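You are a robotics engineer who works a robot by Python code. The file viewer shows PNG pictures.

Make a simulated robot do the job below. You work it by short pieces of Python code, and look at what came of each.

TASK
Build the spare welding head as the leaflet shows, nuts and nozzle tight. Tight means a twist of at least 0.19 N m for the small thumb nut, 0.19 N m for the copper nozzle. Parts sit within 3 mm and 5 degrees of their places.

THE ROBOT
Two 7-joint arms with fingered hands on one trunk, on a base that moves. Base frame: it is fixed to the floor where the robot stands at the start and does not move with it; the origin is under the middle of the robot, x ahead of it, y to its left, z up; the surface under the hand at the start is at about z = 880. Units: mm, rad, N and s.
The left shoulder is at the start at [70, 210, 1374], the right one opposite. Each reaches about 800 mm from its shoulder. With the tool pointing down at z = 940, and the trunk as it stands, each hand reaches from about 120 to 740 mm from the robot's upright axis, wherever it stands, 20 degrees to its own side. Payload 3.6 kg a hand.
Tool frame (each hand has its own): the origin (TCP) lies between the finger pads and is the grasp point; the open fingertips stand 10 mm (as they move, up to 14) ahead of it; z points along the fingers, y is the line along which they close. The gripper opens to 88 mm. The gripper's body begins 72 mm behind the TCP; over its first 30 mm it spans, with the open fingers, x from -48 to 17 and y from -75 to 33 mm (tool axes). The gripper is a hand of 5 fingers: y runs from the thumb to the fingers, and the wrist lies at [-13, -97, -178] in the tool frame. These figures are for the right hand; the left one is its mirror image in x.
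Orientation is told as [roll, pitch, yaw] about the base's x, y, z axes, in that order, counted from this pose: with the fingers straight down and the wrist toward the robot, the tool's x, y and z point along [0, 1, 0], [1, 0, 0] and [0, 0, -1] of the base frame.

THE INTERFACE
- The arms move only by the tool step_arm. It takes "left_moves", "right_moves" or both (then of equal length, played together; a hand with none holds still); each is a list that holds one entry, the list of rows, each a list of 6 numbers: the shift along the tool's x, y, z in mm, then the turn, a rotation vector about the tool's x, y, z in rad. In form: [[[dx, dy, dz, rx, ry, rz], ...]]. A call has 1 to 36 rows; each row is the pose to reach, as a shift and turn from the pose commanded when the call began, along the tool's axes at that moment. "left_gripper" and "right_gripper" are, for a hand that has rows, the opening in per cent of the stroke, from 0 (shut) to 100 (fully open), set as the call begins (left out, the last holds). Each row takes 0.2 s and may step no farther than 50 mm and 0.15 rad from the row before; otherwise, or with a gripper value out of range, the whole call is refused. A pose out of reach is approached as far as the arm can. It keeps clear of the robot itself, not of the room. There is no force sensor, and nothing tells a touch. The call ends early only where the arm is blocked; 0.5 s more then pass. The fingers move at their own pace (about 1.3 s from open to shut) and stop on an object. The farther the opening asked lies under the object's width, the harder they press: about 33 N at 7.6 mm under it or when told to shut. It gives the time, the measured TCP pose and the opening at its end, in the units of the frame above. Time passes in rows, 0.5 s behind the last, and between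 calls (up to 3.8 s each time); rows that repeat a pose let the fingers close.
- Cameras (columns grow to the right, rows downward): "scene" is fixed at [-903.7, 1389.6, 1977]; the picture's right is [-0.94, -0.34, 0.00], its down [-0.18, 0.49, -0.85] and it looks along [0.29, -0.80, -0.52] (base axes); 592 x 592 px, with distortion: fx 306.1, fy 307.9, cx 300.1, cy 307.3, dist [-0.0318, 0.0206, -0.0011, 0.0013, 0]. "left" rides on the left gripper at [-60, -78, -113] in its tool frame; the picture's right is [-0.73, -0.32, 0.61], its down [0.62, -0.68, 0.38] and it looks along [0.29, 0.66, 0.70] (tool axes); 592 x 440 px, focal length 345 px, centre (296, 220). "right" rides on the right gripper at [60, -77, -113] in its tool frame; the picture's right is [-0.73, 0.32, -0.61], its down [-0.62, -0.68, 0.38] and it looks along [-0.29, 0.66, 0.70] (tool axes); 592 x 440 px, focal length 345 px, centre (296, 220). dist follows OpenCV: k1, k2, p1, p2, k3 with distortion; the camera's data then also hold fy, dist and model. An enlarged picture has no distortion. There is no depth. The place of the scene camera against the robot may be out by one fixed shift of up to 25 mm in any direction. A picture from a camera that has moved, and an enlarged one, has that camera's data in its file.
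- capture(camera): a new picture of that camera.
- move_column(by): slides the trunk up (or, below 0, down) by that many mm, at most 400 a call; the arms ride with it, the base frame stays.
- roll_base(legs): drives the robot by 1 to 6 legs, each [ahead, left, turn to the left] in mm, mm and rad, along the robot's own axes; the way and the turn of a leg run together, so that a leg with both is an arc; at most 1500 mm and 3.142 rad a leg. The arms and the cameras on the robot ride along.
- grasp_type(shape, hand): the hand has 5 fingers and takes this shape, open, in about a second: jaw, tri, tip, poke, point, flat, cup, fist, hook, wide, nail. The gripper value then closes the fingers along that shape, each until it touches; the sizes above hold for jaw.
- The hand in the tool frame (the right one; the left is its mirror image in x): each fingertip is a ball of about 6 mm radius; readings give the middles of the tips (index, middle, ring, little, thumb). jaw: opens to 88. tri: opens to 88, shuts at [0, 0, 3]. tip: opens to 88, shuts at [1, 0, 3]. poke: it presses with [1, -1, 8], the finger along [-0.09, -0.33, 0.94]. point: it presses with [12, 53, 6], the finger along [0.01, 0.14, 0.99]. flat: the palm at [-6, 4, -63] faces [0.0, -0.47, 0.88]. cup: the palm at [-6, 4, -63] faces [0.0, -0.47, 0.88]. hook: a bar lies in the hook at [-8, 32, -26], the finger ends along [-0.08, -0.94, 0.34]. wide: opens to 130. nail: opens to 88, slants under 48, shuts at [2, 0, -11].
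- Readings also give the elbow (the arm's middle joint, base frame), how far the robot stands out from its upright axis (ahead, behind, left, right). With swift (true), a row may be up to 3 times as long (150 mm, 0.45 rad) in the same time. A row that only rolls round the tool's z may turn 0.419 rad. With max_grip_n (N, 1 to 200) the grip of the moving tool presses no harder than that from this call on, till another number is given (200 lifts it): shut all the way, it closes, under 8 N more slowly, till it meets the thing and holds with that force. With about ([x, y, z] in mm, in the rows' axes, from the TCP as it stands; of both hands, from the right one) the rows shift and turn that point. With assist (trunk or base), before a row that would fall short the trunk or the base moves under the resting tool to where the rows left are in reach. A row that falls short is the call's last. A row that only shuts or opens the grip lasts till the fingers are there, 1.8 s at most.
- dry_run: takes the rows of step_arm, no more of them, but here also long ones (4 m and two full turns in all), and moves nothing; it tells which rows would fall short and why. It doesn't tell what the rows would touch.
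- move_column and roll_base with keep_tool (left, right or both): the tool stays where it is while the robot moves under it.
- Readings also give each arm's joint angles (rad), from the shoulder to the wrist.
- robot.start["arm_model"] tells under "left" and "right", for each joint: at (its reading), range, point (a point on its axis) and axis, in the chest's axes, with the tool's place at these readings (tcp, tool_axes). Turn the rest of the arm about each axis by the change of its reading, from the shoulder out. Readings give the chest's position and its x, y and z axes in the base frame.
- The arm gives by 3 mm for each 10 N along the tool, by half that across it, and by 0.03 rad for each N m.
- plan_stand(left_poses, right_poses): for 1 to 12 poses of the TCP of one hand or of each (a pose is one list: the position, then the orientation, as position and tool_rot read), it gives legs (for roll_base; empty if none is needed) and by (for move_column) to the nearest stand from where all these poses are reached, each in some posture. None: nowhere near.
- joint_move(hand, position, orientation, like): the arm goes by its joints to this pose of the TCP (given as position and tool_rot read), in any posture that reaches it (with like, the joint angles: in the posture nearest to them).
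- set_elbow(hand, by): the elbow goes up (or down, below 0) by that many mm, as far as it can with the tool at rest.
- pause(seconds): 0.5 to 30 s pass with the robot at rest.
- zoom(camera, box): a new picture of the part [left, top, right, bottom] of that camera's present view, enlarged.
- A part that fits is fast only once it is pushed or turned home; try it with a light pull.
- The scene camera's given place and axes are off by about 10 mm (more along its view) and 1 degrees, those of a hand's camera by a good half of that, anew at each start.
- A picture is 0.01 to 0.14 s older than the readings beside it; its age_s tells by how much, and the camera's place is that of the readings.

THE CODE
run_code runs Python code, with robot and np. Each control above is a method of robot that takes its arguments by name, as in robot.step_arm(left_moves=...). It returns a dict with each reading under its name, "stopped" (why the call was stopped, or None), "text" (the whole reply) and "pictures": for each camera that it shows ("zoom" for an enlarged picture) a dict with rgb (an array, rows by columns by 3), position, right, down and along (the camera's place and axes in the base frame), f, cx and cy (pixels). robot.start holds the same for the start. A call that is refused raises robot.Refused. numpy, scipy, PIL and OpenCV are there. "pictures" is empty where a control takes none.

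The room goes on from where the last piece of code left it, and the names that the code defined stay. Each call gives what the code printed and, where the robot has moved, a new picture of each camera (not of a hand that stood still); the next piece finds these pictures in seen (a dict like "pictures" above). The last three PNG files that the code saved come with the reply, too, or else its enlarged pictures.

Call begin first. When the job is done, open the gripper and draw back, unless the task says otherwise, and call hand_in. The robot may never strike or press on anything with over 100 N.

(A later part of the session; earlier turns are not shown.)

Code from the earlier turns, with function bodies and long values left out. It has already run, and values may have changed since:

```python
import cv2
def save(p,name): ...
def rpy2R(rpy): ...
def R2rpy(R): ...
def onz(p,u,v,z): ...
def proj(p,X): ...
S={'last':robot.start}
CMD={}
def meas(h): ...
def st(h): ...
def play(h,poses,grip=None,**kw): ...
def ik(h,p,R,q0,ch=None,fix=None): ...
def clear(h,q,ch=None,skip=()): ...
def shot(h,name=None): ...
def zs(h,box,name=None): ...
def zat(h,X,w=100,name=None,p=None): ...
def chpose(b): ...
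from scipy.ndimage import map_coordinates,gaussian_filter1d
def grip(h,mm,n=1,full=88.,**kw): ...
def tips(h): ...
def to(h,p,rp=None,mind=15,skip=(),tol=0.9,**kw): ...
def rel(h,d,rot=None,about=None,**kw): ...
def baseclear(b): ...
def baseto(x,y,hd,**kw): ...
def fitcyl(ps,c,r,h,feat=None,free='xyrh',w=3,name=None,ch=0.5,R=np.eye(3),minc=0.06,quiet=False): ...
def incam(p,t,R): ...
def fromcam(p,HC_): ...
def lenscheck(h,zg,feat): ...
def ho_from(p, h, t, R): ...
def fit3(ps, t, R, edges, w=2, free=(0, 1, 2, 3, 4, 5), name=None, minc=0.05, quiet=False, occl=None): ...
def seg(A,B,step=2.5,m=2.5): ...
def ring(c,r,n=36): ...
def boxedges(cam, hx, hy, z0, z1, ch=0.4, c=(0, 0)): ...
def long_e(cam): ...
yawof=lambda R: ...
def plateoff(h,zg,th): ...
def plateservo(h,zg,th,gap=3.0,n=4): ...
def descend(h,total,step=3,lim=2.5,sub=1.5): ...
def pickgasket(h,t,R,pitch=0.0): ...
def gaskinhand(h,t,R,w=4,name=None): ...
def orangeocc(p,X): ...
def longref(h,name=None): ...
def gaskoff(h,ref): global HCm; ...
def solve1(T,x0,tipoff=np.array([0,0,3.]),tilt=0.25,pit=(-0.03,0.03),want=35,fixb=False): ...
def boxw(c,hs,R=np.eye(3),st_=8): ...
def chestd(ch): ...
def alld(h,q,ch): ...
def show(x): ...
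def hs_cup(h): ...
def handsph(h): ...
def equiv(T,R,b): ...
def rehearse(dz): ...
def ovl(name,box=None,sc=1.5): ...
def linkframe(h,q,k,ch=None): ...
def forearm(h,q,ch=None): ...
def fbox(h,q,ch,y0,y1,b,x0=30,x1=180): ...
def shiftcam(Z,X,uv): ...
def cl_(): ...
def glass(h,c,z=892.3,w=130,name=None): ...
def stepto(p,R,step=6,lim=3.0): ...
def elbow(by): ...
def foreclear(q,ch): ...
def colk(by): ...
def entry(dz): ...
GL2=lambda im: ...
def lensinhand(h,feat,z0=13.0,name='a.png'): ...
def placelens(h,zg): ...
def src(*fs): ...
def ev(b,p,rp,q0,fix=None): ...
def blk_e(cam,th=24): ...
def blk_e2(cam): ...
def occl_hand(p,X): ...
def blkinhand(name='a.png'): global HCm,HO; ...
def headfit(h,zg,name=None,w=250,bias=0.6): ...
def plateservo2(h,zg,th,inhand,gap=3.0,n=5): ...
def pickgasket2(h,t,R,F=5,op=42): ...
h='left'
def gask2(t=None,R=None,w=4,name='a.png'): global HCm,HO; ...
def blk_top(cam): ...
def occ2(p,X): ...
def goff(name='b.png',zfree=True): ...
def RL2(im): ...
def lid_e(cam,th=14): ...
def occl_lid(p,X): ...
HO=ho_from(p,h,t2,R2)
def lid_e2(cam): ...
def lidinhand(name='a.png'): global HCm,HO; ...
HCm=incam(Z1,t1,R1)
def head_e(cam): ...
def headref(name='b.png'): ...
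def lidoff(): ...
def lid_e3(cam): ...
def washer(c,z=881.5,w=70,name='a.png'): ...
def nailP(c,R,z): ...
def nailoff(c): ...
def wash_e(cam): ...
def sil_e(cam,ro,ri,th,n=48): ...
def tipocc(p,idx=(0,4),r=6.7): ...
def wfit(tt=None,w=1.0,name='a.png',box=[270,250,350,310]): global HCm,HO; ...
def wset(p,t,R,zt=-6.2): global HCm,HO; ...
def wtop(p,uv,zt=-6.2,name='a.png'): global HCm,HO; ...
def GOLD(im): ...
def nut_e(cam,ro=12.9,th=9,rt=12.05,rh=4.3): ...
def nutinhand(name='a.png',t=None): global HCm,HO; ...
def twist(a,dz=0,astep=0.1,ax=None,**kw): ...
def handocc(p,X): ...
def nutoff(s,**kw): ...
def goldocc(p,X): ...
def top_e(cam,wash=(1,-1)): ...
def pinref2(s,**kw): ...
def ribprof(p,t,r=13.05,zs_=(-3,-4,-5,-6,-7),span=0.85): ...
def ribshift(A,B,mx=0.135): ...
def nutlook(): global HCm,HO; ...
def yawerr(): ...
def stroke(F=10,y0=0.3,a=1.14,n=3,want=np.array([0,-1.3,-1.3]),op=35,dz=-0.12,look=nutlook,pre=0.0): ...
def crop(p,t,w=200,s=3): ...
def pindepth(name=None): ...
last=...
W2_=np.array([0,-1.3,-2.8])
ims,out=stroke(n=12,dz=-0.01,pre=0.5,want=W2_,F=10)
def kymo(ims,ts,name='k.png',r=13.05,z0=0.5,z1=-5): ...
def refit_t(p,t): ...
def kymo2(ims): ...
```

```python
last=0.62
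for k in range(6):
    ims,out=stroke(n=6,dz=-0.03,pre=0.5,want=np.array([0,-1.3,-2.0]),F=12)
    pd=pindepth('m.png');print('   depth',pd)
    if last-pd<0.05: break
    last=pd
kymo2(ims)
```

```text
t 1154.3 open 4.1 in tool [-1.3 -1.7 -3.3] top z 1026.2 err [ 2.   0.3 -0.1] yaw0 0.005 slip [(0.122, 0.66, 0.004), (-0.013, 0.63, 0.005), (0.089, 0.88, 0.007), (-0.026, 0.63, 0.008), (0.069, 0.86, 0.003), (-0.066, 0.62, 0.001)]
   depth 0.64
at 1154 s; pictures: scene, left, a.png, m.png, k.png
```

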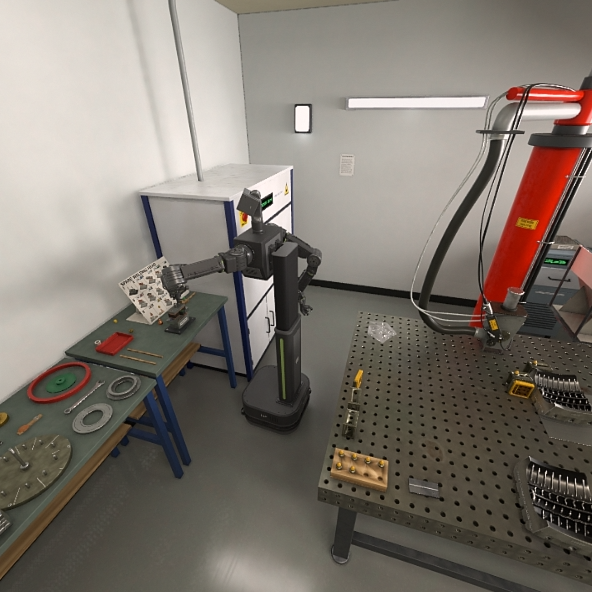

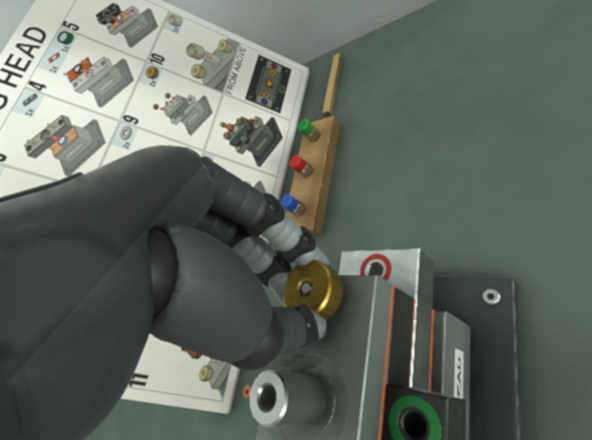

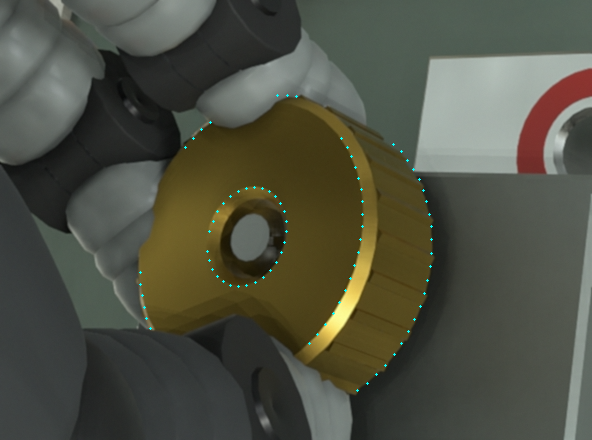

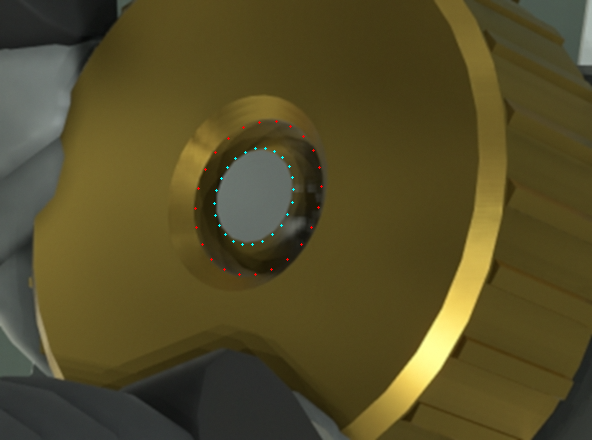

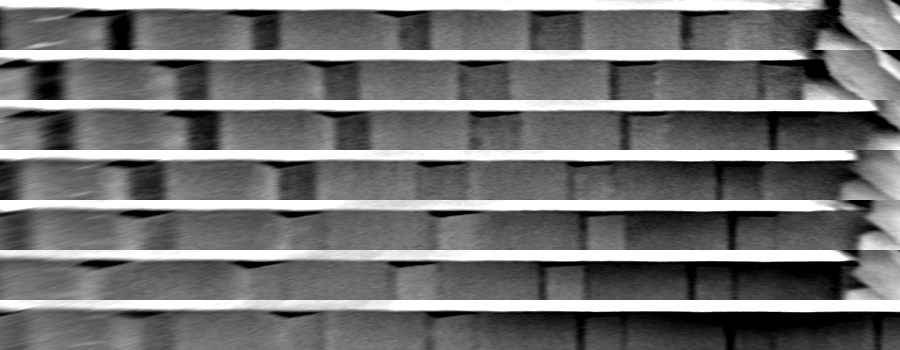

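```python
def tighten(F=25,y0=0.25,a=0.8,n=16,want=np.array([0,-1.3,-1.5]),op=35,look=nutlook,km=kymo):
    grip(h,op,n=2,max_grip_n=200)
    twist(y0+0.1-R2rpy(CMD[h][1])[2],astep=0.145);twist(-0.1)
    for k in range(3):
        p,t,A=look();d=p['R']@(HO[0]-want)
        if np.linalg.norm(d[:2])<0.7 and abs(d[2])<0.8: break
        rel(h,d*0.85,step=2)
    p,t,A=look();ims=[p];ts=[t];ax=CMD[h][0]+CMD[h][1]@HO[0];y_0=yawerr()
    play(h,[CMD[h]]*4,grip=0,max_grip_n=F)
    p,t,A=look();ims.append(p);ts.append(t);print('open-hand yaw err',y_0,'closed',yawerr(),S['last']['left_opening'],HO[0].round(1))
    for i in range(n):
        twist(-a/n,ax=ax);p,t,B=look();ims.append(p);ts.append(t);T=tips(h)
        print(i,'yawerr',yawerr(),'err',(meas(h)[0]-CMD[h][0]).round(1),'open',S['last']['left_opening'],'nut',HO[0].round(1),'tips',T[[0,1,4]][:,:2].tolist())
        if yawerr()>0.03 or S['last']['left_opening']<2: break
    km(ims,ts);return ims
ims=tighten()
print(pindepth('m.png'))
```

```text
open-hand yaw err 0.008 closed 0.008 13.0 [-0.6 -1.4 -2.1]
0 yawerr 0.005 err [-1.8  1.1 -1.5] open 12.7 nut [-1.2 -1.5 -2.3] tips [[-8.5, 11.4], [6.8, 10.4], [0.3, -13.9]]
1 yawerr 0.006 err [-1.8  0.6 -1.2] open 12.1 nut [-0.8 -1.3 -1.8] tips [[-8.3, 11.6], [7.4, 9.9], [0.3, -13.9]]
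2 yawerr 0.006 err [-0.7  0.7 -0.8] open 7.9 nut [-1.3 -0.2 -2.4] tips [[-7.7, 10.8], [8.5, 7.1], [0.9, -11.9]]
3 yawerr 0.008 err [ 2.8  4.2 -1.6] open 2.5 nut [-3.  -2.  -6.9] tips [[-6.4, 0.5], [9.0, 2.6], [6.4, 4.8]]
4 yawerr 0.011 err [ 3.4  3.  -1.1] open 0.0 nut [-4.7 -3.8 -8.2] tips [[-7.5, -1.4], [7.3, 3.0], [7.0, 4.7]]
1.96
at 1166 s; pictures: scene, left, a.png, k.png, m.png
```

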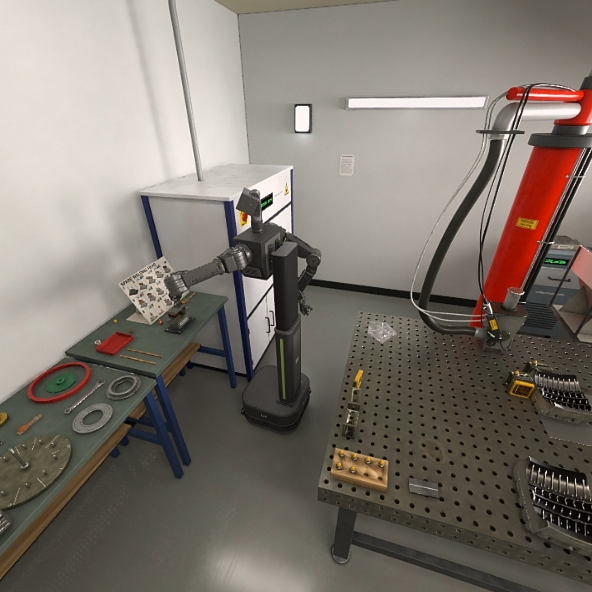

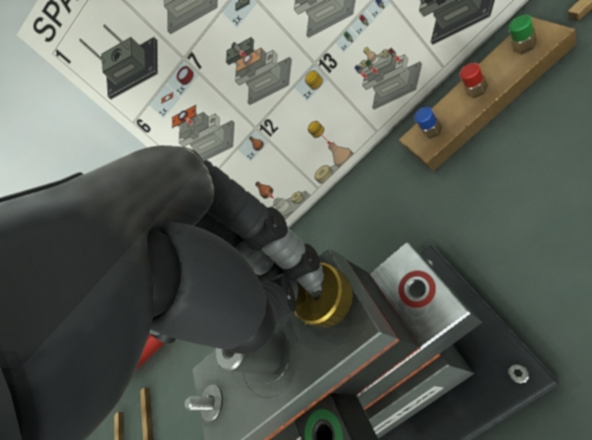

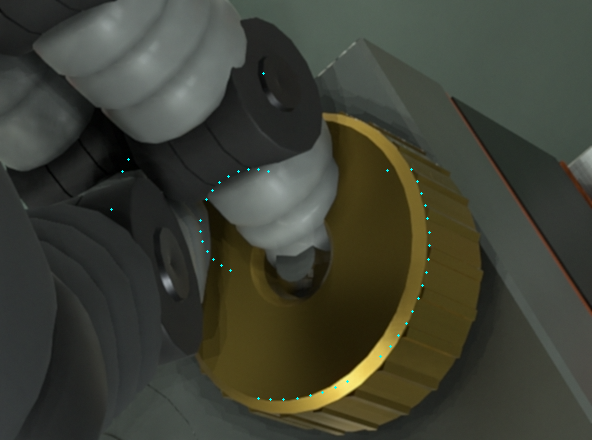

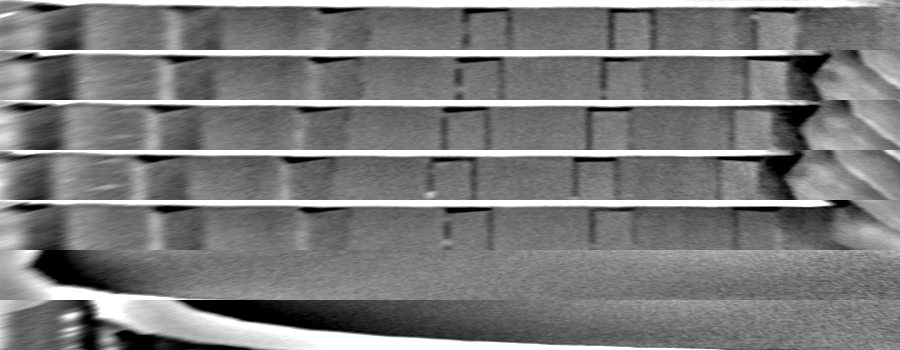

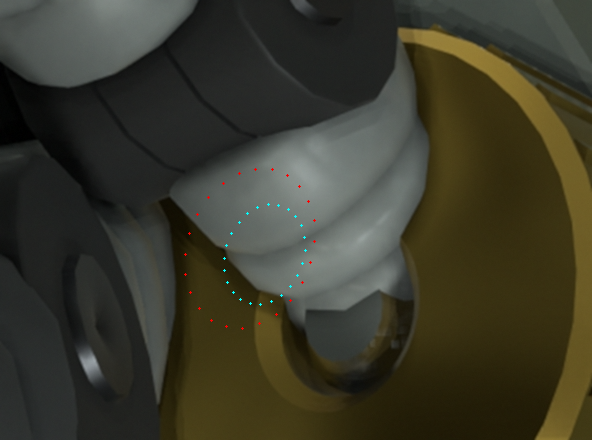

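```python
print(tips(h))
grip(h,35,n=3,max_grip_n=200);st(h)
def nutfind(s=-1):
    global HCm
    p=shot(h);HCm=incam(p,np.r_[NUTXY[s],1027.4],np.eye(3));nutlook();return nutlook()
NUTXY={-1:np.array([321.3,155.6]),1:np.array([314.3,239.2])}
def worldprof(p,t,r=13.05):
    u=p['position']-t;a0=np.arctan2(u[1],u[0]);a=np.arange(-np.pi*2,np.pi*2,0.002);a=a[(a>a0-0.45)&(a<a0+1.0)]
    g=np.log(p['rgb'].astype(float).sum(2)+10);pr=0
    for z in (-1.3,-2,-3,-4,-5,-6,-7):
        uv=proj(p,t+np.c_[r*np.cos(a),r*np.sin(a),0*a+z]);pr=pr+map_coordinates(g,[uv[:,1]-.5,uv[:,0]-.5],order=1)
    return a,gaussian_filter1d(pr,2)-gaussian_filter1d(pr,20)
def turned(A,B,lo=-0.04,hi=0.22):
    # clockwise turn of the nut from A to B, modulo 0.262
    cs=[];ds=np.arange(lo,hi,0.002)
    for d in ds:
        k=(A[0]-d>B[0][20])&(A[0]-d<B[0][-20]);cs.append(np.corrcoef(A[1][k],np.interp(A[0][k]-d,*B))[0,1])
    return round(float(ds[np.argmax(cs)]),3),round(max(cs),2)
def home(y0=0.25,want=np.array([0,-1.3,-2.0]),op=35,s=-1):
    grip(h,op,n=3,max_grip_n=200)
    twist(y0+0.1-R2rpy(CMD[h][1])[2],astep=0.145,ax=np.r_[NUTXY[s],0]);twist(-0.1,ax=np.r_[NUTXY[s],0])
    for k in range(4):
        p,t,A=nutfind(s);d=p['R']@(HO[0]-want)
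        if np.linalg.norm(d[:2])<0.6 and abs(d[2])<0.7: break
        rel(h,d*0.8,step=2)
    print('home',HO[0].round(1),t.round(1));return worldprof(p,t)
PH0=home();print(pindepth('m.png'));print(tips(h))
```

```text
[[ -7.5  -1.4   1.5]
 [  7.3   3.    2.6]
 [ 20.8  -2.5 -55.1]
 [ 30.6  -4.  -59.4]
 [  7.    4.7  -4.5]]
left t 1167.5 pos [ 322.2  156.5 1023.5] rpy [0.002, -0.002, 0.006] open 35.9 err [ 0.057 -0.698 -2.148] q [1.344, 1.019, -1.833, 2.009, 0.571, -0.991, 1.386]
home [-0.3 -1.1 -1.5] [ 321.6  156.5 1027.4]
0.78
[[ -7.8  23.9   4.7]
 [  7.2  22.9   2.9]
 [ 20.9  -6.6 -47.1]
 [ 31.   -6.8 -51.9]
 [ -0.2 -24.8   1.5]]
at 1171 s; pictures: scene, left, a.png, m.png
```

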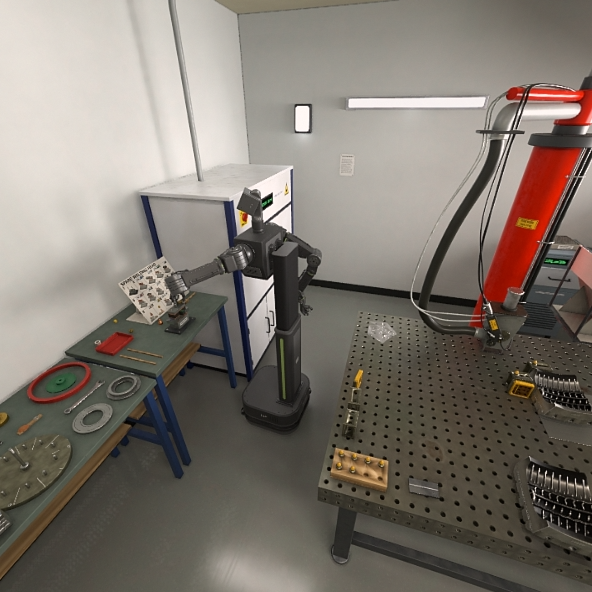

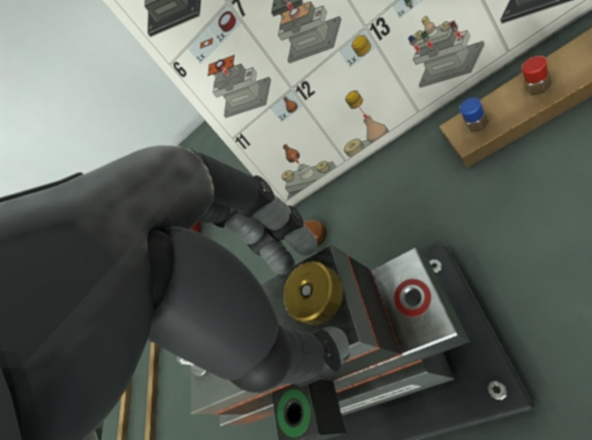

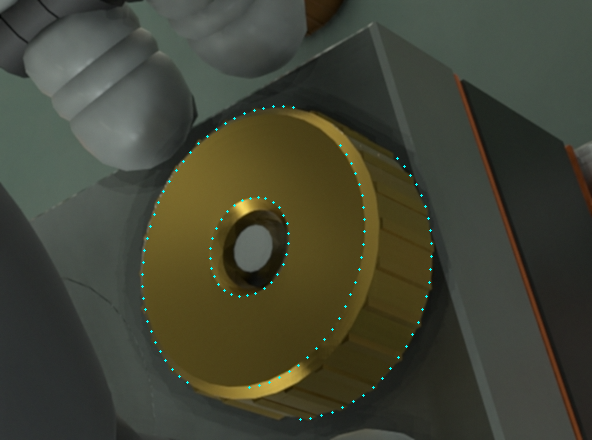

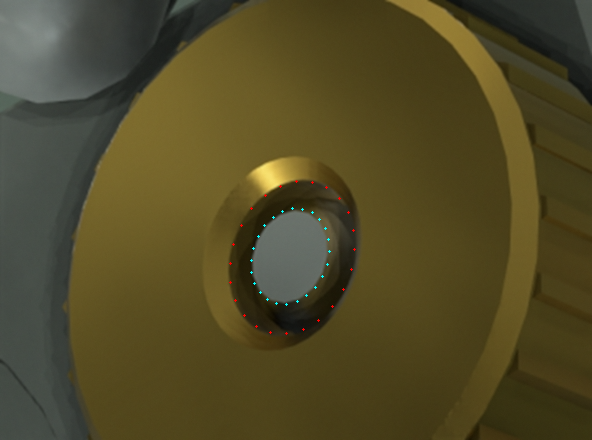

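```python
def attempt(F,a=0.24,n=3,s=-1,want=np.array([0,-1.3,-2.0]),y0=0.25,verbose=True,dz=0):
    global PH0
    ax=CMD[h][0]+CMD[h][1]@HO[0];e0=yawerr()
    play(h,[CMD[h]]*3,grip=0,max_grip_n=F)
    print('F',F,'closed: yawerr',e0,yawerr(),'open',S['last']['left_opening'],tips(h)[[0,1,4]].tolist())
    for i in range(n):
        twist(-a/n,ax=ax,astep=0.08,dz=dz/n)
        if verbose: print('   yawerr',yawerr(),'err',(meas(h)[0]-CMD[h][0]).round(1),'open',S['last']['left_opening'],tips(h)[[0,1,4]].tolist())
        if S['last']['left_opening']<4: break
    zs(h,[235,215,395,334],'g.png')
    e1=yawerr();grip(h,35,n=3,max_grip_n=200);print('   released yawerr',e1,'->',yawerr())
    B=home(y0,want,s=s);r=turned(PH0,B);PH0=B;print('   nut turned',r);return r
for F in (10,10,14): attempt(F)
```

```text
F 10 closed: yawerr 0.003 0.003 open 14.2 [[-8.5, 12.1, 4.0], [7.9, 11.5, 2.8], [-0.3, -17.4, 2.5]]
   yawerr 0.004 err [-0.2  0.4 -0.9] open 13.7 [[-6.7, 13.1, 4.1], [7.9, 11.5, 2.8], [-0.3, -17.4, 2.5]]
   yawerr 0.005 err [-0.2  0.7 -1. ] open 13.7 [[-6.7, 13.1, 4.1], [7.9, 11.5, 2.8], [-1.4, -17.0, 3.3]]
   yawerr 0.004 err [ 0.  -1.3 -0.4] open 14.3 [[-8.0, 10.3, 3.0], [8.2, 9.8, 3.1], [0.7, -13.7, 0.9]]
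   released yawerr 0.004 -> 0.004
home [ 0.4 -1.7 -2.1] [ 322.   154.8 1026.9]
   nut turned (0.062, np.float64(0.93))
F 10 closed: yawerr 0.003 0.003 open 16.5 [[-8.1, 14.4, 2.6], [8.1, 14.5, 3.2], [-0.5, -17.3, 2.8]]
   yawerr 0.005 err [-2.   0.4 -1.6] open 16.3 [[-7.4, 14.9, 2.9], [8.1, 13.3, 2.8], [-0.5, -17.3, 2.8]]
   yawerr 0.004 err [-0.6 -2.6 -0.6] open 15.0 [[-7.2, 11.2, 3.1], [6.5, 11.1, 2.2], [0.6, -13.3, 1.9]]
   yawerr 0.009 err [-1.  -0.4 -0.7] open 12.4 [[-7.7, 10.7, 2.9], [6.5, 11.1, 2.2], [-0.6, -12.2, 2.3]]
   released yawerr 0.009 -> 0.008
home [-0.4 -1.1 -1. ] [ 320.5  155.1 1026. ]
   nut turned (-0.04, np.float64(0.73))
F 14 closed: yawerr 0.006 0.006 open 13.6 [[-8.0, 11.1, 4.3], [6.7, 11.0, 3.1], [-0.2, -17.1, 3.0]]
   yawerr 0.006 err [ 1.1 -0.7 -0.8] open 13.6 [[-8.0, 11.1, 4.3], [6.7, 11.0, 3.1], [-1.6, -16.5, 3.6]]
   yawerr 0.005 err [ 1.1 -0.5 -0.8] open 13.0 [[-8.0, 11.1, 4.3], [6.7, 11.0, 3.1], [-1.6, -16.5, 3.6]]
   yawerr 0.005 err [-0.6 -0.5 -0.4] open 11.5 [[-7.5, 9.7, 3.2], [8.0, 8.8, 1.6], [-0.3, -14.0, 1.2]]
   released yawerr 0.005 -> 0.004
home [ 0.6 -1.4 -2.4] [ 321.3  155.3 1025.2]
   nut turned (0.03, np.float64(0.94))
at 1200 s; pictures: scene, g.png, a.png
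```

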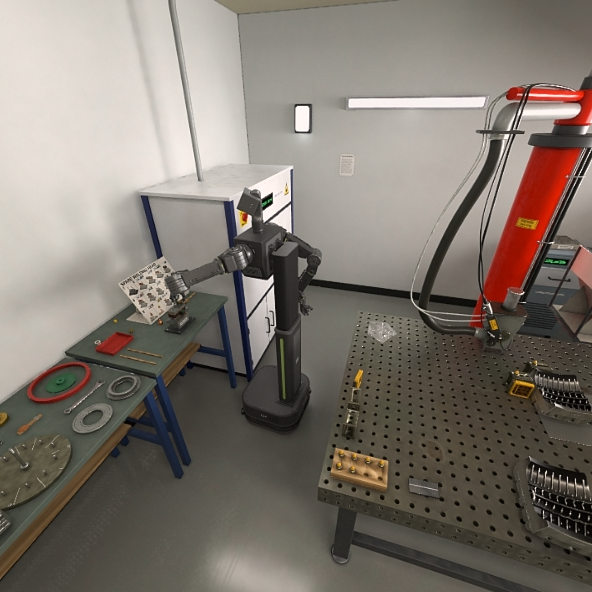

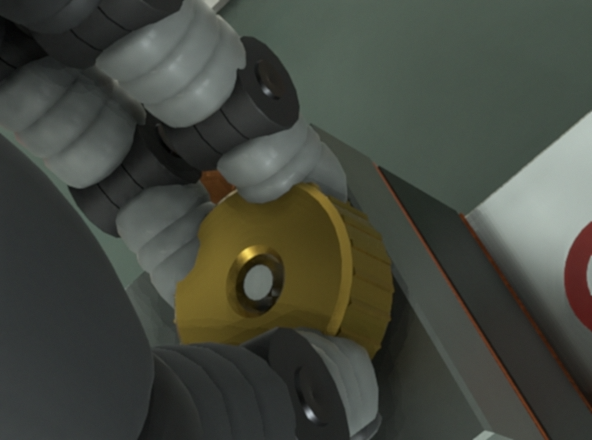

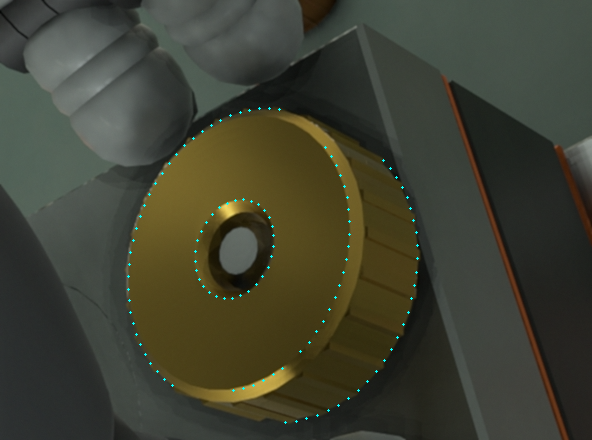

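```python
def depth2():
    v=[]
    for k in range(2):
        v.append(pindepth('m.png'));rel(h,[0,0,0.01]);nutfind(SIDE)
    return v
SIDE=-1
print('before',depth2())
for k in range(3):
    ax=CMD[h][0]+CMD[h][1]@HO[0]
    play(h,[CMD[h]]*3,grip=0,max_grip_n=10)
    twist(-1.05,ax=ax,astep=0.1);print('open',S['last']['left_opening'],'yawerr',yawerr(),tips(h)[[0,1,4]].tolist())
    PH0=home();print('depth',depth2())
```

```text
before [np.float64(0.76), np.float64(0.76)]
open 14.6 yawerr 0.003 [[-7.2, 9.8, 2.5], [7.3, 10.9, 2.0], [-4.1, -12.2, 2.6]]
home [ 0.1 -1.7 -2.5] [ 321.5  156.8 1026.9]
depth [np.float64(0.74), np.float64(0.72)]
open 13.4 yawerr 0.005 [[-8.0, 10.8, 3.2], [6.9, 10.2, 1.8], [-1.1, -12.6, 2.0]]
home [-0.2 -1.7 -0.9] [ 322.9  155.4 1026.3]
depth [np.float64(-0.7), np.float64(0.58)]
open 11.2 yawerr 0.002 [[-6.8, 8.0, 3.0], [6.9, 11.1, 3.5], [-3.6, -13.4, 2.0]]
home [ 0.1 -1.1 -1.8] [ 320.3  156.4 1025.1]
depth [np.float64(0.48), np.float64(0.44)]
at 1234 s; pictures: scene, m.png, a.png
```

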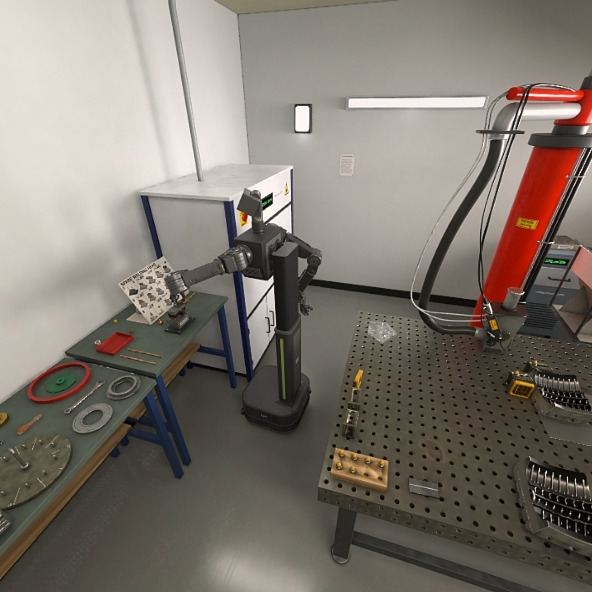

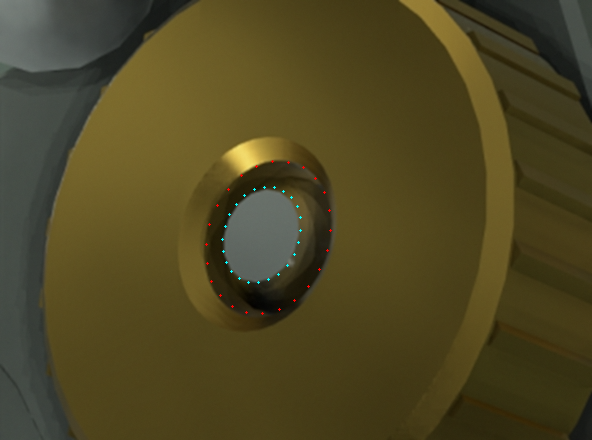

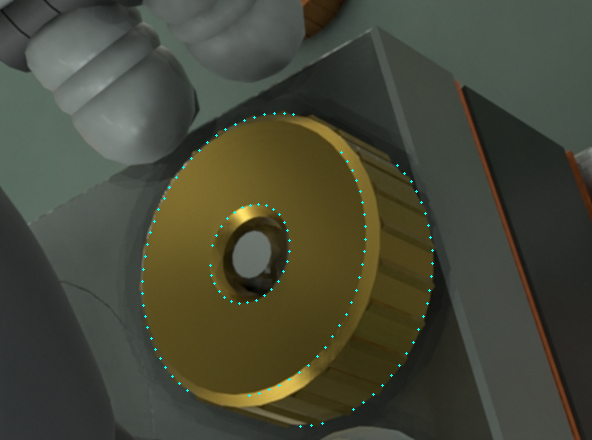

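```python
import io,contextlib
def quiet(f,*a,**k):
    with contextlib.redirect_stdout(io.StringIO()): return f(*a,**k)
def fullstroke(F=10,a=1.05,n=3,y0=0.25,want=np.array([0,-1.3,-2.0])):
    global PH0
    ax=CMD[h][0]+CMD[h][1]@HO[0]
    play(h,[CMD[h]]*3,grip=0,max_grip_n=F);log=[]
    for i in range(n):
        twist(-a/n,ax=ax,astep=0.1);T=tips(h);log.append((S['last']['left_opening'],yawerr(),float(T[4,0])))
        if S['last']['left_opening']<5: break
    B=quiet(home,y0,want,s=SIDE);r=turned(PH0,B);PH0=B
    print('F',F,'(open,yawerr,thumb x)',log,'turned mod .262',r[0],float(r[1]),'depth',float(pindepth('m.png')))
for k in range(6): fullstroke(11)
```

```text
F 11 (open,yawerr,thumb x) [(12.8, 0.003, -1.0), (8.6, 0.002, -4.5), (8.2, 0.006, -6.4)] turned mod .262 0.014 0.42 depth 0.4
F 11 (open,yawerr,thumb x) [(15.9, 0.007, -2.4), (14.8, 0.008, -3.9), (13.3, 0.007, -5.5)] turned mod .262 0.13 0.17 depth 0.28
F 11 (open,yawerr,thumb x) [(14.1, 0.003, -2.8), (13.1, 0.007, -5.1), (11.4, 0.01, -5.9)] turned mod .262 0.09 0.61 depth 0.3
F 11 (open,yawerr,thumb x) [(17.2, 0.007, -1.9), (16.7, 0.009, 1.8), (16.0, 0.014, 2.4)] turned mod .262 0.0 0.99 depth 0.26
F 11 (open,yawerr,thumb x) [(13.2, 0.009, -1.0), (12.3, 0.017, -3.5), (7.8, 0.007, 7.7)] turned mod .262 0.002 0.99 depth 0.26
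F 11 (open,yawerr,thumb x) [(15.4, 0.011, -2.0), (16.1, 0.011, 1.2), (16.2, 0.006, 3.3)] turned mod .262 -0.002 1.0 depth 0.28
at 1303 s; pictures: scene, a.png, m.png
```

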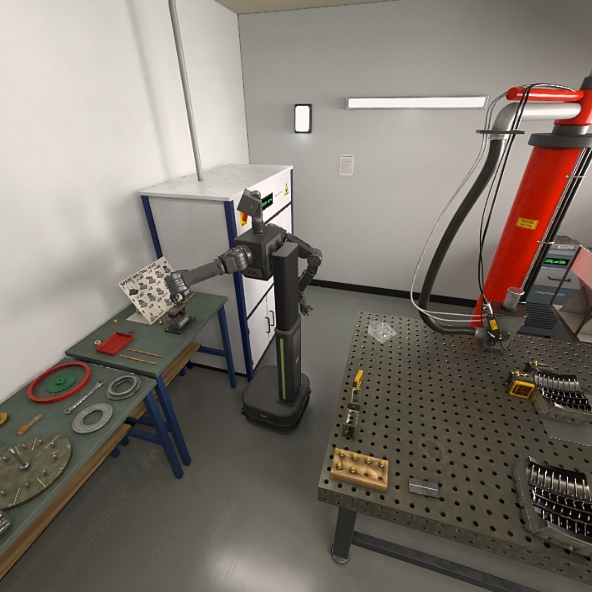

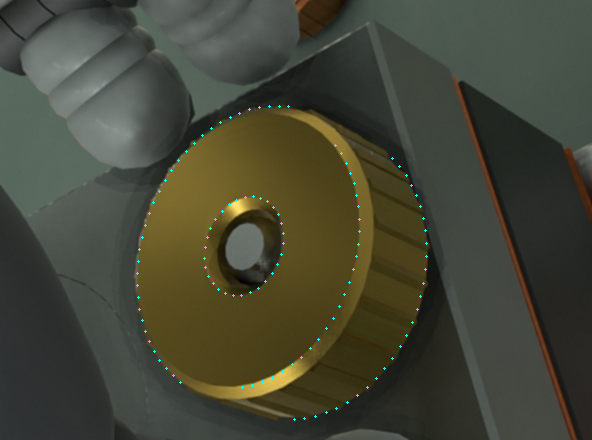

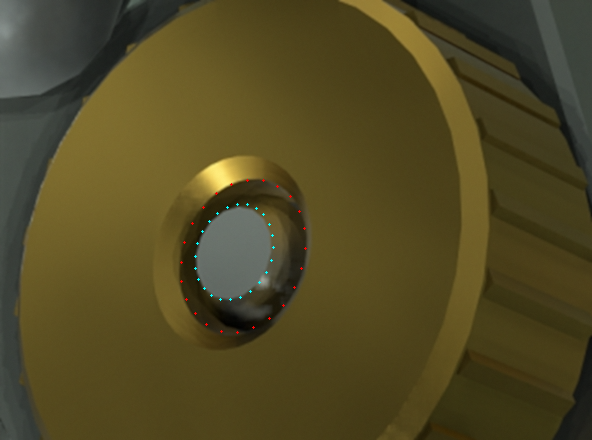

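```python
ax=CMD[h][0]+CMD[h][1]@HO[0];idle=[]
for i in range(6): twist(-0.1,ax=ax);idle.append(yawerr())
print('idle',idle);PH0=quiet(home,s=SIDE)
for F in (16,20): fullstroke(F,a=0.6,n=6)
```

```text
idle [0.002, 0.004, 0.002, 0.001, 0.007, 0.004]
F 16 (open,yawerr,thumb x) [(11.0, 0.005, -2.3), (11.5, 0.01, -4.0), (11.6, 0.013, -4.0), (8.3, 0.01, 10.1), (2.9, 0.005, 10.2)] turned mod .262 0.138 0.42 depth 0.28
F 20 (open,yawerr,thumb x) [(12.2, 0.005, -1.8), (12.2, 0.007, -1.8), (9.1, 0.013, 8.9), (4.9, 0.01, 8.0)] turned mod .262 0.072 0.71 depth 0.38
at 1334 s; pictures: scene, a.png, m.png
```

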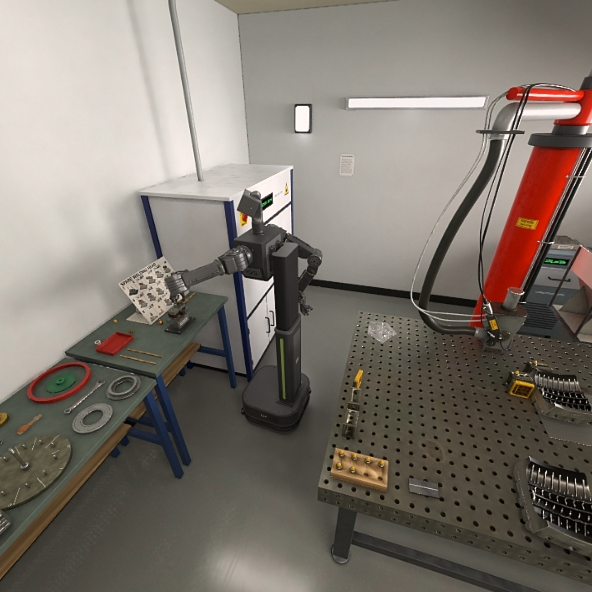

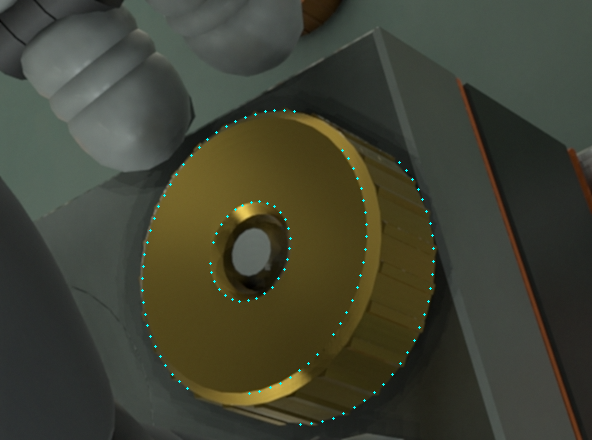

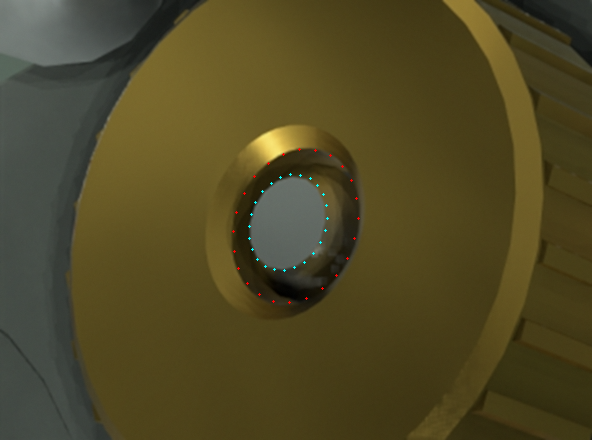

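```python
for k in range(3): fullstroke(11,a=0.7,n=7)
```

```text
F 11 (open,yawerr,thumb x) [(16.9, 0.007, -1.2), (14.1, 0.005, -2.4), (12.4, 0.007, -3.2), (11.8, 0.005, -4.4), (11.8, 0.004, -6.0), (11.8, 0.006, -4.7), (11.9, 0.005, -3.0)] turned mod .262 0.078 0.49 depth 0.26
F 11 (open,yawerr,thumb x) [(16.7, 0.008, -0.7), (15.9, 0.005, -1.6), (16.0, 0.008, -1.6), (16.1, 0.009, -1.6), (13.0, 0.006, 1.1), (12.5, 0.01, -0.1), (11.3, 0.011, 2.1)] turned mod .262 0.178 0.9 depth 0.28
F 11 (open,yawerr,thumb x) [(14.5, 0.007, -2.9), (14.6, 0.01, -3.1), (13.9, 0.01, 0.9), (14.0, 0.011, 0.2), (14.1, 0.007, 0.2), (14.0, 0.011, -0.9), (14.0, 0.013, -1.9)] turned mod .262 0.002 1.0 depth 0.26
at 1371 s; pictures: scene, a.png, m.png
```

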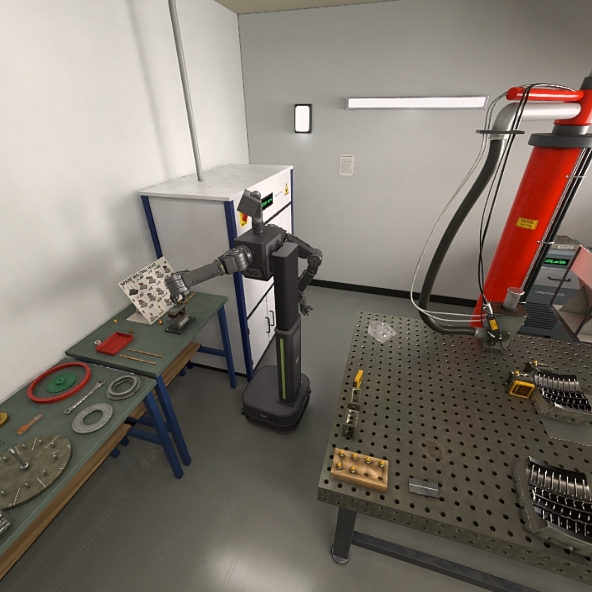

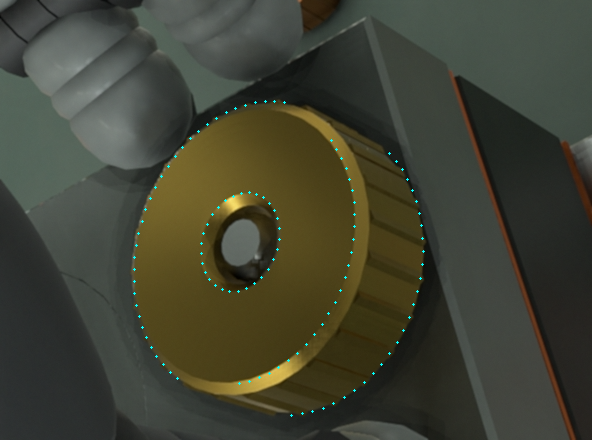

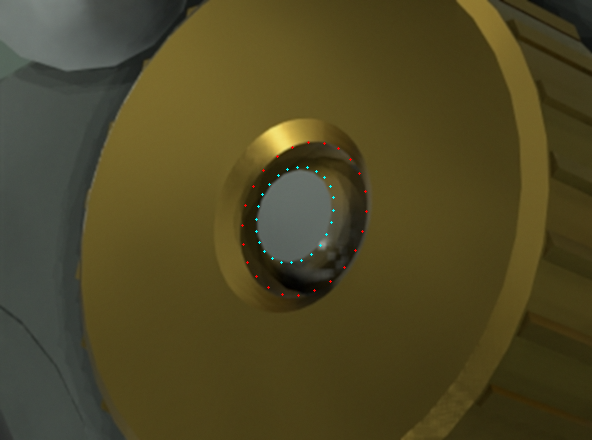

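```python
def firm(F,op=0,a=0.6,n=10,xo=2.0,zo=-2.0,y0=0.25,stop=0.022):
    global PH0
    want=np.array([xo,-1.3,zo]);B=quiet(home,y0,want,s=SIDE);r=turned(PH0,B);PH0=B;print('start',HO[0].round(1),'moved',r[0],float(r[1]))
    ax=CMD[h][0]+CMD[h][1]@HO[0]
    play(h,[CMD[h]]*3,grip=op/0.88,max_grip_n=F);print('closed',S['last']['left_opening'],yawerr(),tips(h)[[0,1,4]].tolist())
    for i in range(n):
        twist(-a/n,ax=ax,astep=0.1);T=tips(h);o=S['last']['left_opening']
        print('  ',o,yawerr(),(meas(h)[0]-CMD[h][0]).round(1),T[[0,1,4]].tolist())
        if o<9 or T[4,0]>xo+2.5 or yawerr()>stop: break
    zs(h,[235,215,395,334],'g.png')
    B=quiet(home,y0,want,s=SIDE);r=turned(PH0,B);PH0=B
    print('F',F,'turned mod .262',r[0],float(r[1]),'depth',float(pindepth('m.png')))
firm(15)
```

```text
start [ 1.9 -2.1 -1.8] moved -0.006 0.98
closed 16.9 0.004 [[-8.2, 14.6, 3.2], [7.8, 13.8, 2.7], [0.5, -15.2, 1.9]]
   16.7 0.006 [ 0.7  0.2 -0.5] [[-8.2, 14.6, 3.2], [7.8, 13.8, 2.7], [-0.2, -14.9, 1.9]]
   15.8 0.008 [ 0.7  0.4 -0.3] [[-7.0, 13.4, 3.6], [7.8, 13.8, 2.7], [-1.9, -15.0, 2.1]]
   16.7 0.01 [ 0.3 -1.1 -1.6] [[-7.2, 13.2, 3.0], [7.8, 13.8, 2.7], [-0.9, -15.4, 2.4]]
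   16.7 0.012 [ 0.4 -0.8 -1.4] [[-7.2, 13.2, 3.0], [7.8, 13.8, 2.7], [-1.8, -14.2, 2.1]]
   16.1 0.015 [ 0.4 -1.3 -1.3] [[-7.5, 11.6, 2.6], [7.8, 13.8, 2.7], [-1.8, -14.2, 2.1]]
   16.1 0.008 [ 1.4 -2.6 -0.4] [[-7.5, 11.6, 2.6], [7.8, 13.8, 2.7], [-1.8, -14.2, 2.1]]
   16.1 0.016 [ 1.4 -2.8 -0.5] [[-7.3, 11.6, 3.2], [7.8, 13.8, 2.7], [-1.8, -14.2, 2.1]]
   15.1 0.011 [ 0.4 -1.   0.2] [[-6.2, 13.2, 4.3], [7.8, 13.8, 2.7], [2.9, -14.9, 2.5]]
   15.9 0.016 [ 1.4  1.  -0.4] [[-8.4, 12.7, 2.9], [6.2, 13.8, 3.3], [2.2, -15.7, 2.0]]
   15.3 0.01 [ 1.3  1.1 -1.4] [[-7.8, 13.4, 3.0], [7.6, 12.3, 2.9], [6.1, -13.5, 2.2]]
F 15 turned mod .262 0.002 0.99 depth -0.86
at 1390 s; pictures: scene, g.png, a.png, m.png
```

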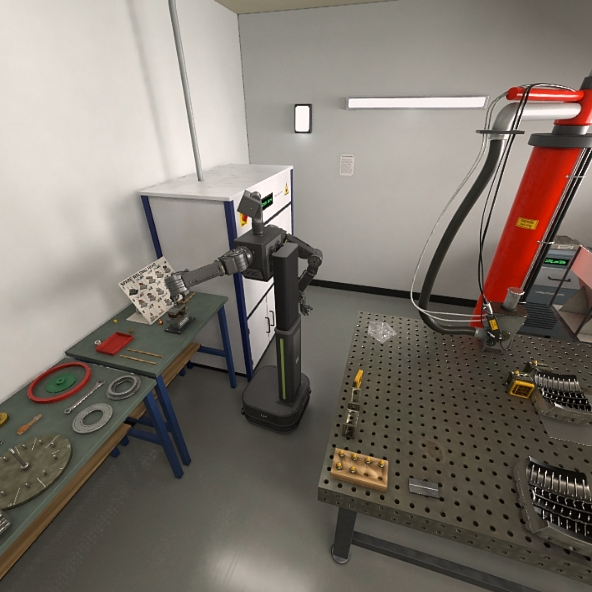

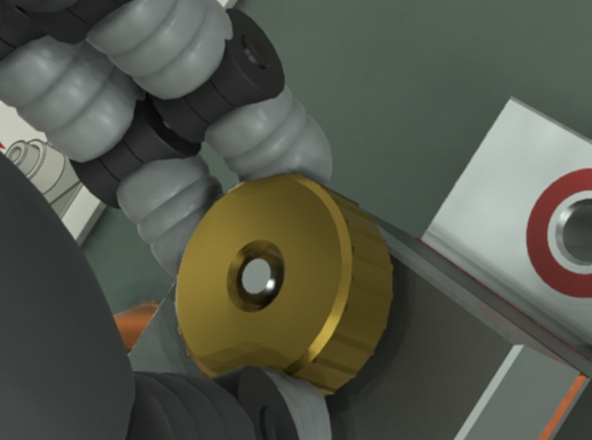

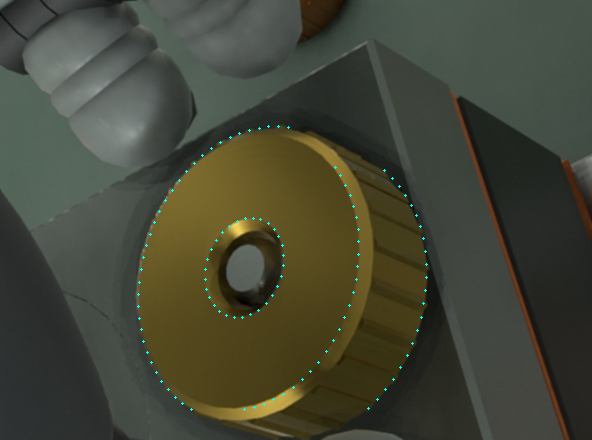

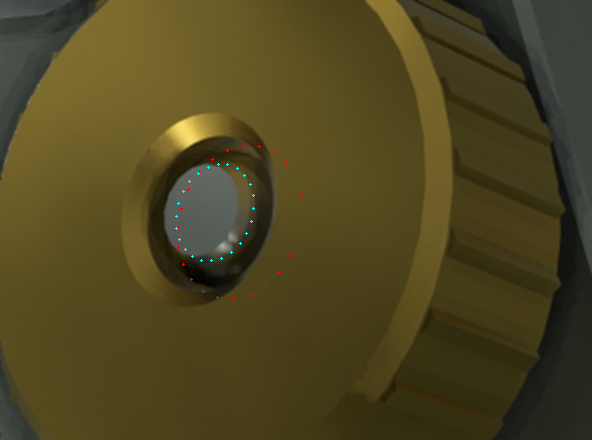

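```python
rel(h,[0,0,20],step=6)
to(h,[320,190,1085],[0,0,0.0],mind=None,tol=None)
q0=np.array(S['last']['left_joint angles'])
for b in ([-60,120,0,0],[-30,150,0,0],[-60,200,0,0]):
  ch=chpose(b);q=q0
  for P,yw in (([553,360,1000],0.0),([553,360,892],0.0)):
    q,e=ik('left',np.array(P,float),rpy2R([0,0,yw]),q,ch);print(b,baseclear(b).min().round(),P,q.round(2),round(e,1),{k:v[0] for k,v in clear('left',q,ch).items() if v[0]<80})
```

```text
left t 1392.1 pos [ 319.6  188.7 1084. ] rpy [-0.005, 0.0, 0.006] open 36.0 err [-0.4 -1.3 -1. ] q [1.494, 1.169, -1.78, 2.103, 0.787, -1.028, 1.199]
[-60, 120, 0, 0] 100.0 [553, 360, 1000] [ 1.3   0.77 -1.8   1.42  0.79 -0.72  1.11] 0.0 {'leaf': 76}
[-60, 120, 0, 0] 100.0 [553, 360, 892] [ 1.08  0.59 -1.8   1.07  0.67 -0.5   1.16] 0.0 {'leaf': 68, 'table': 3, 'clutter': -21}
[-30, 150, 0, 0] 97.0 [553, 360, 1000] [ 1.28  0.78 -1.8   1.58  0.67 -0.82  1.26] 0.0 {'leaf': 76}
[-30, 150, 0, 0] 97.0 [553, 360, 892] [ 1.07  0.63 -1.8   1.26  0.5  -0.62  1.35] 0.0 {'leaf': 68, 'table': 3, 'clutter': -21}
[-60, 200, 0, 0] 120.0 [553, 360, 1000] [ 1.28  0.61 -1.78  1.42  0.71 -0.85  1.25] 0.0 {'leaf': 76}
[-60, 200, 0, 0] 120.0 [553, 360, 892] [ 1.08  0.45 -1.8   1.07  0.59 -0.63  1.3 ] 0.0 {'leaf': 68, 'table': 3, 'clutter': -21}
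at 1392 s; pictures: scene, left
```

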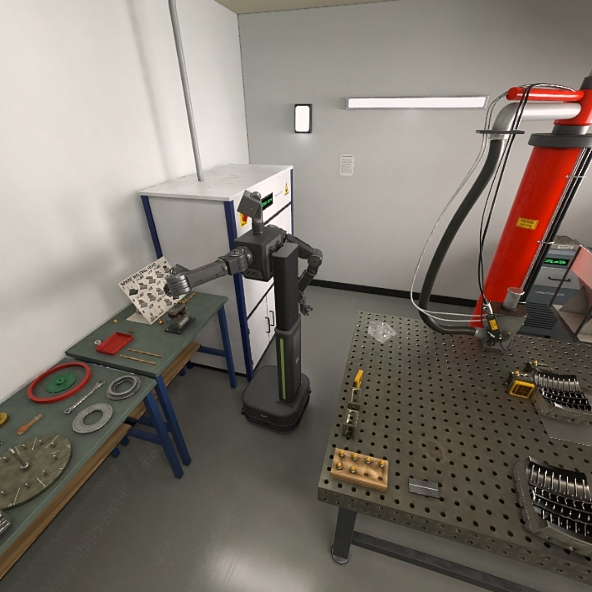

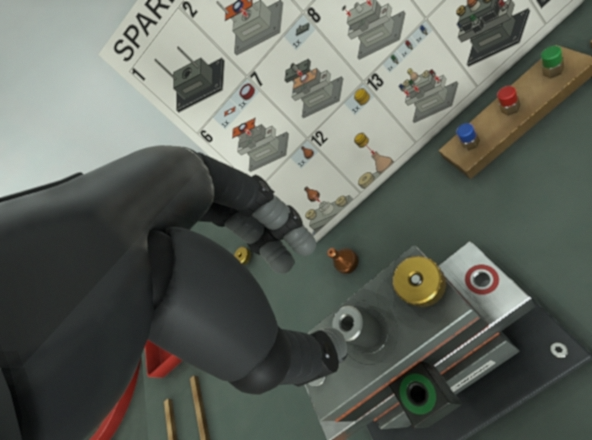

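```python
baseto(-180,150,0)
baseto(-40,150,0)
to(h,[560,368,1050],[0,0,-0.05],tol=None)
to(h,[562,366,930],[0,0,-0.05],mind=None,tol=None,grip=38/0.88)
p=zat(h,[555,358,888],130)
m=(GOLD(p['rgb'].astype(float))>0.5).astype(np.uint8);n_,lab,stt,cen=cv2.connectedComponentsWithStats(m);k=1+stt[1:,4].argmax()
c0=onz(p,*cen[k],888.5);print(c0)
x=fitcyl([p],[c0[0],c0[1],884],13,9,GOLD,free='xy',w=3,name='a.png',ch=0.8)
```

```text
base [-179.3, 146.6, -0.002] [-178.9, 148.4, 1351.7]
base [-44.2, 147.2, 0.002] [-37.2, 150.3, 1353.0]
left t 1397.4 pos [ 558.4  367.1 1050.2] rpy [0.003, 0.005, -0.048] open 36.0 err [-1.6 -0.9  0.2] q [1.48, 0.831, -1.817, 1.648, 0.89, -0.871, 1.082]
left t 1398.8 pos [561.3 364.8 929. ] rpy [0.003, 0.003, -0.048] open 38.8 err [-0.7 -1.2 -1. ] q [1.239, 0.702, -1.84, 1.398, 0.677, -0.675, 1.203]
[552.058 357.643 888.5  ]
cyl [552.4  357.45 884.  ] r 13.00 h 9.00 tilt [0. 0.] med 0.121 [64]
at 1399 s; pictures: scene, right, left, a.png
```

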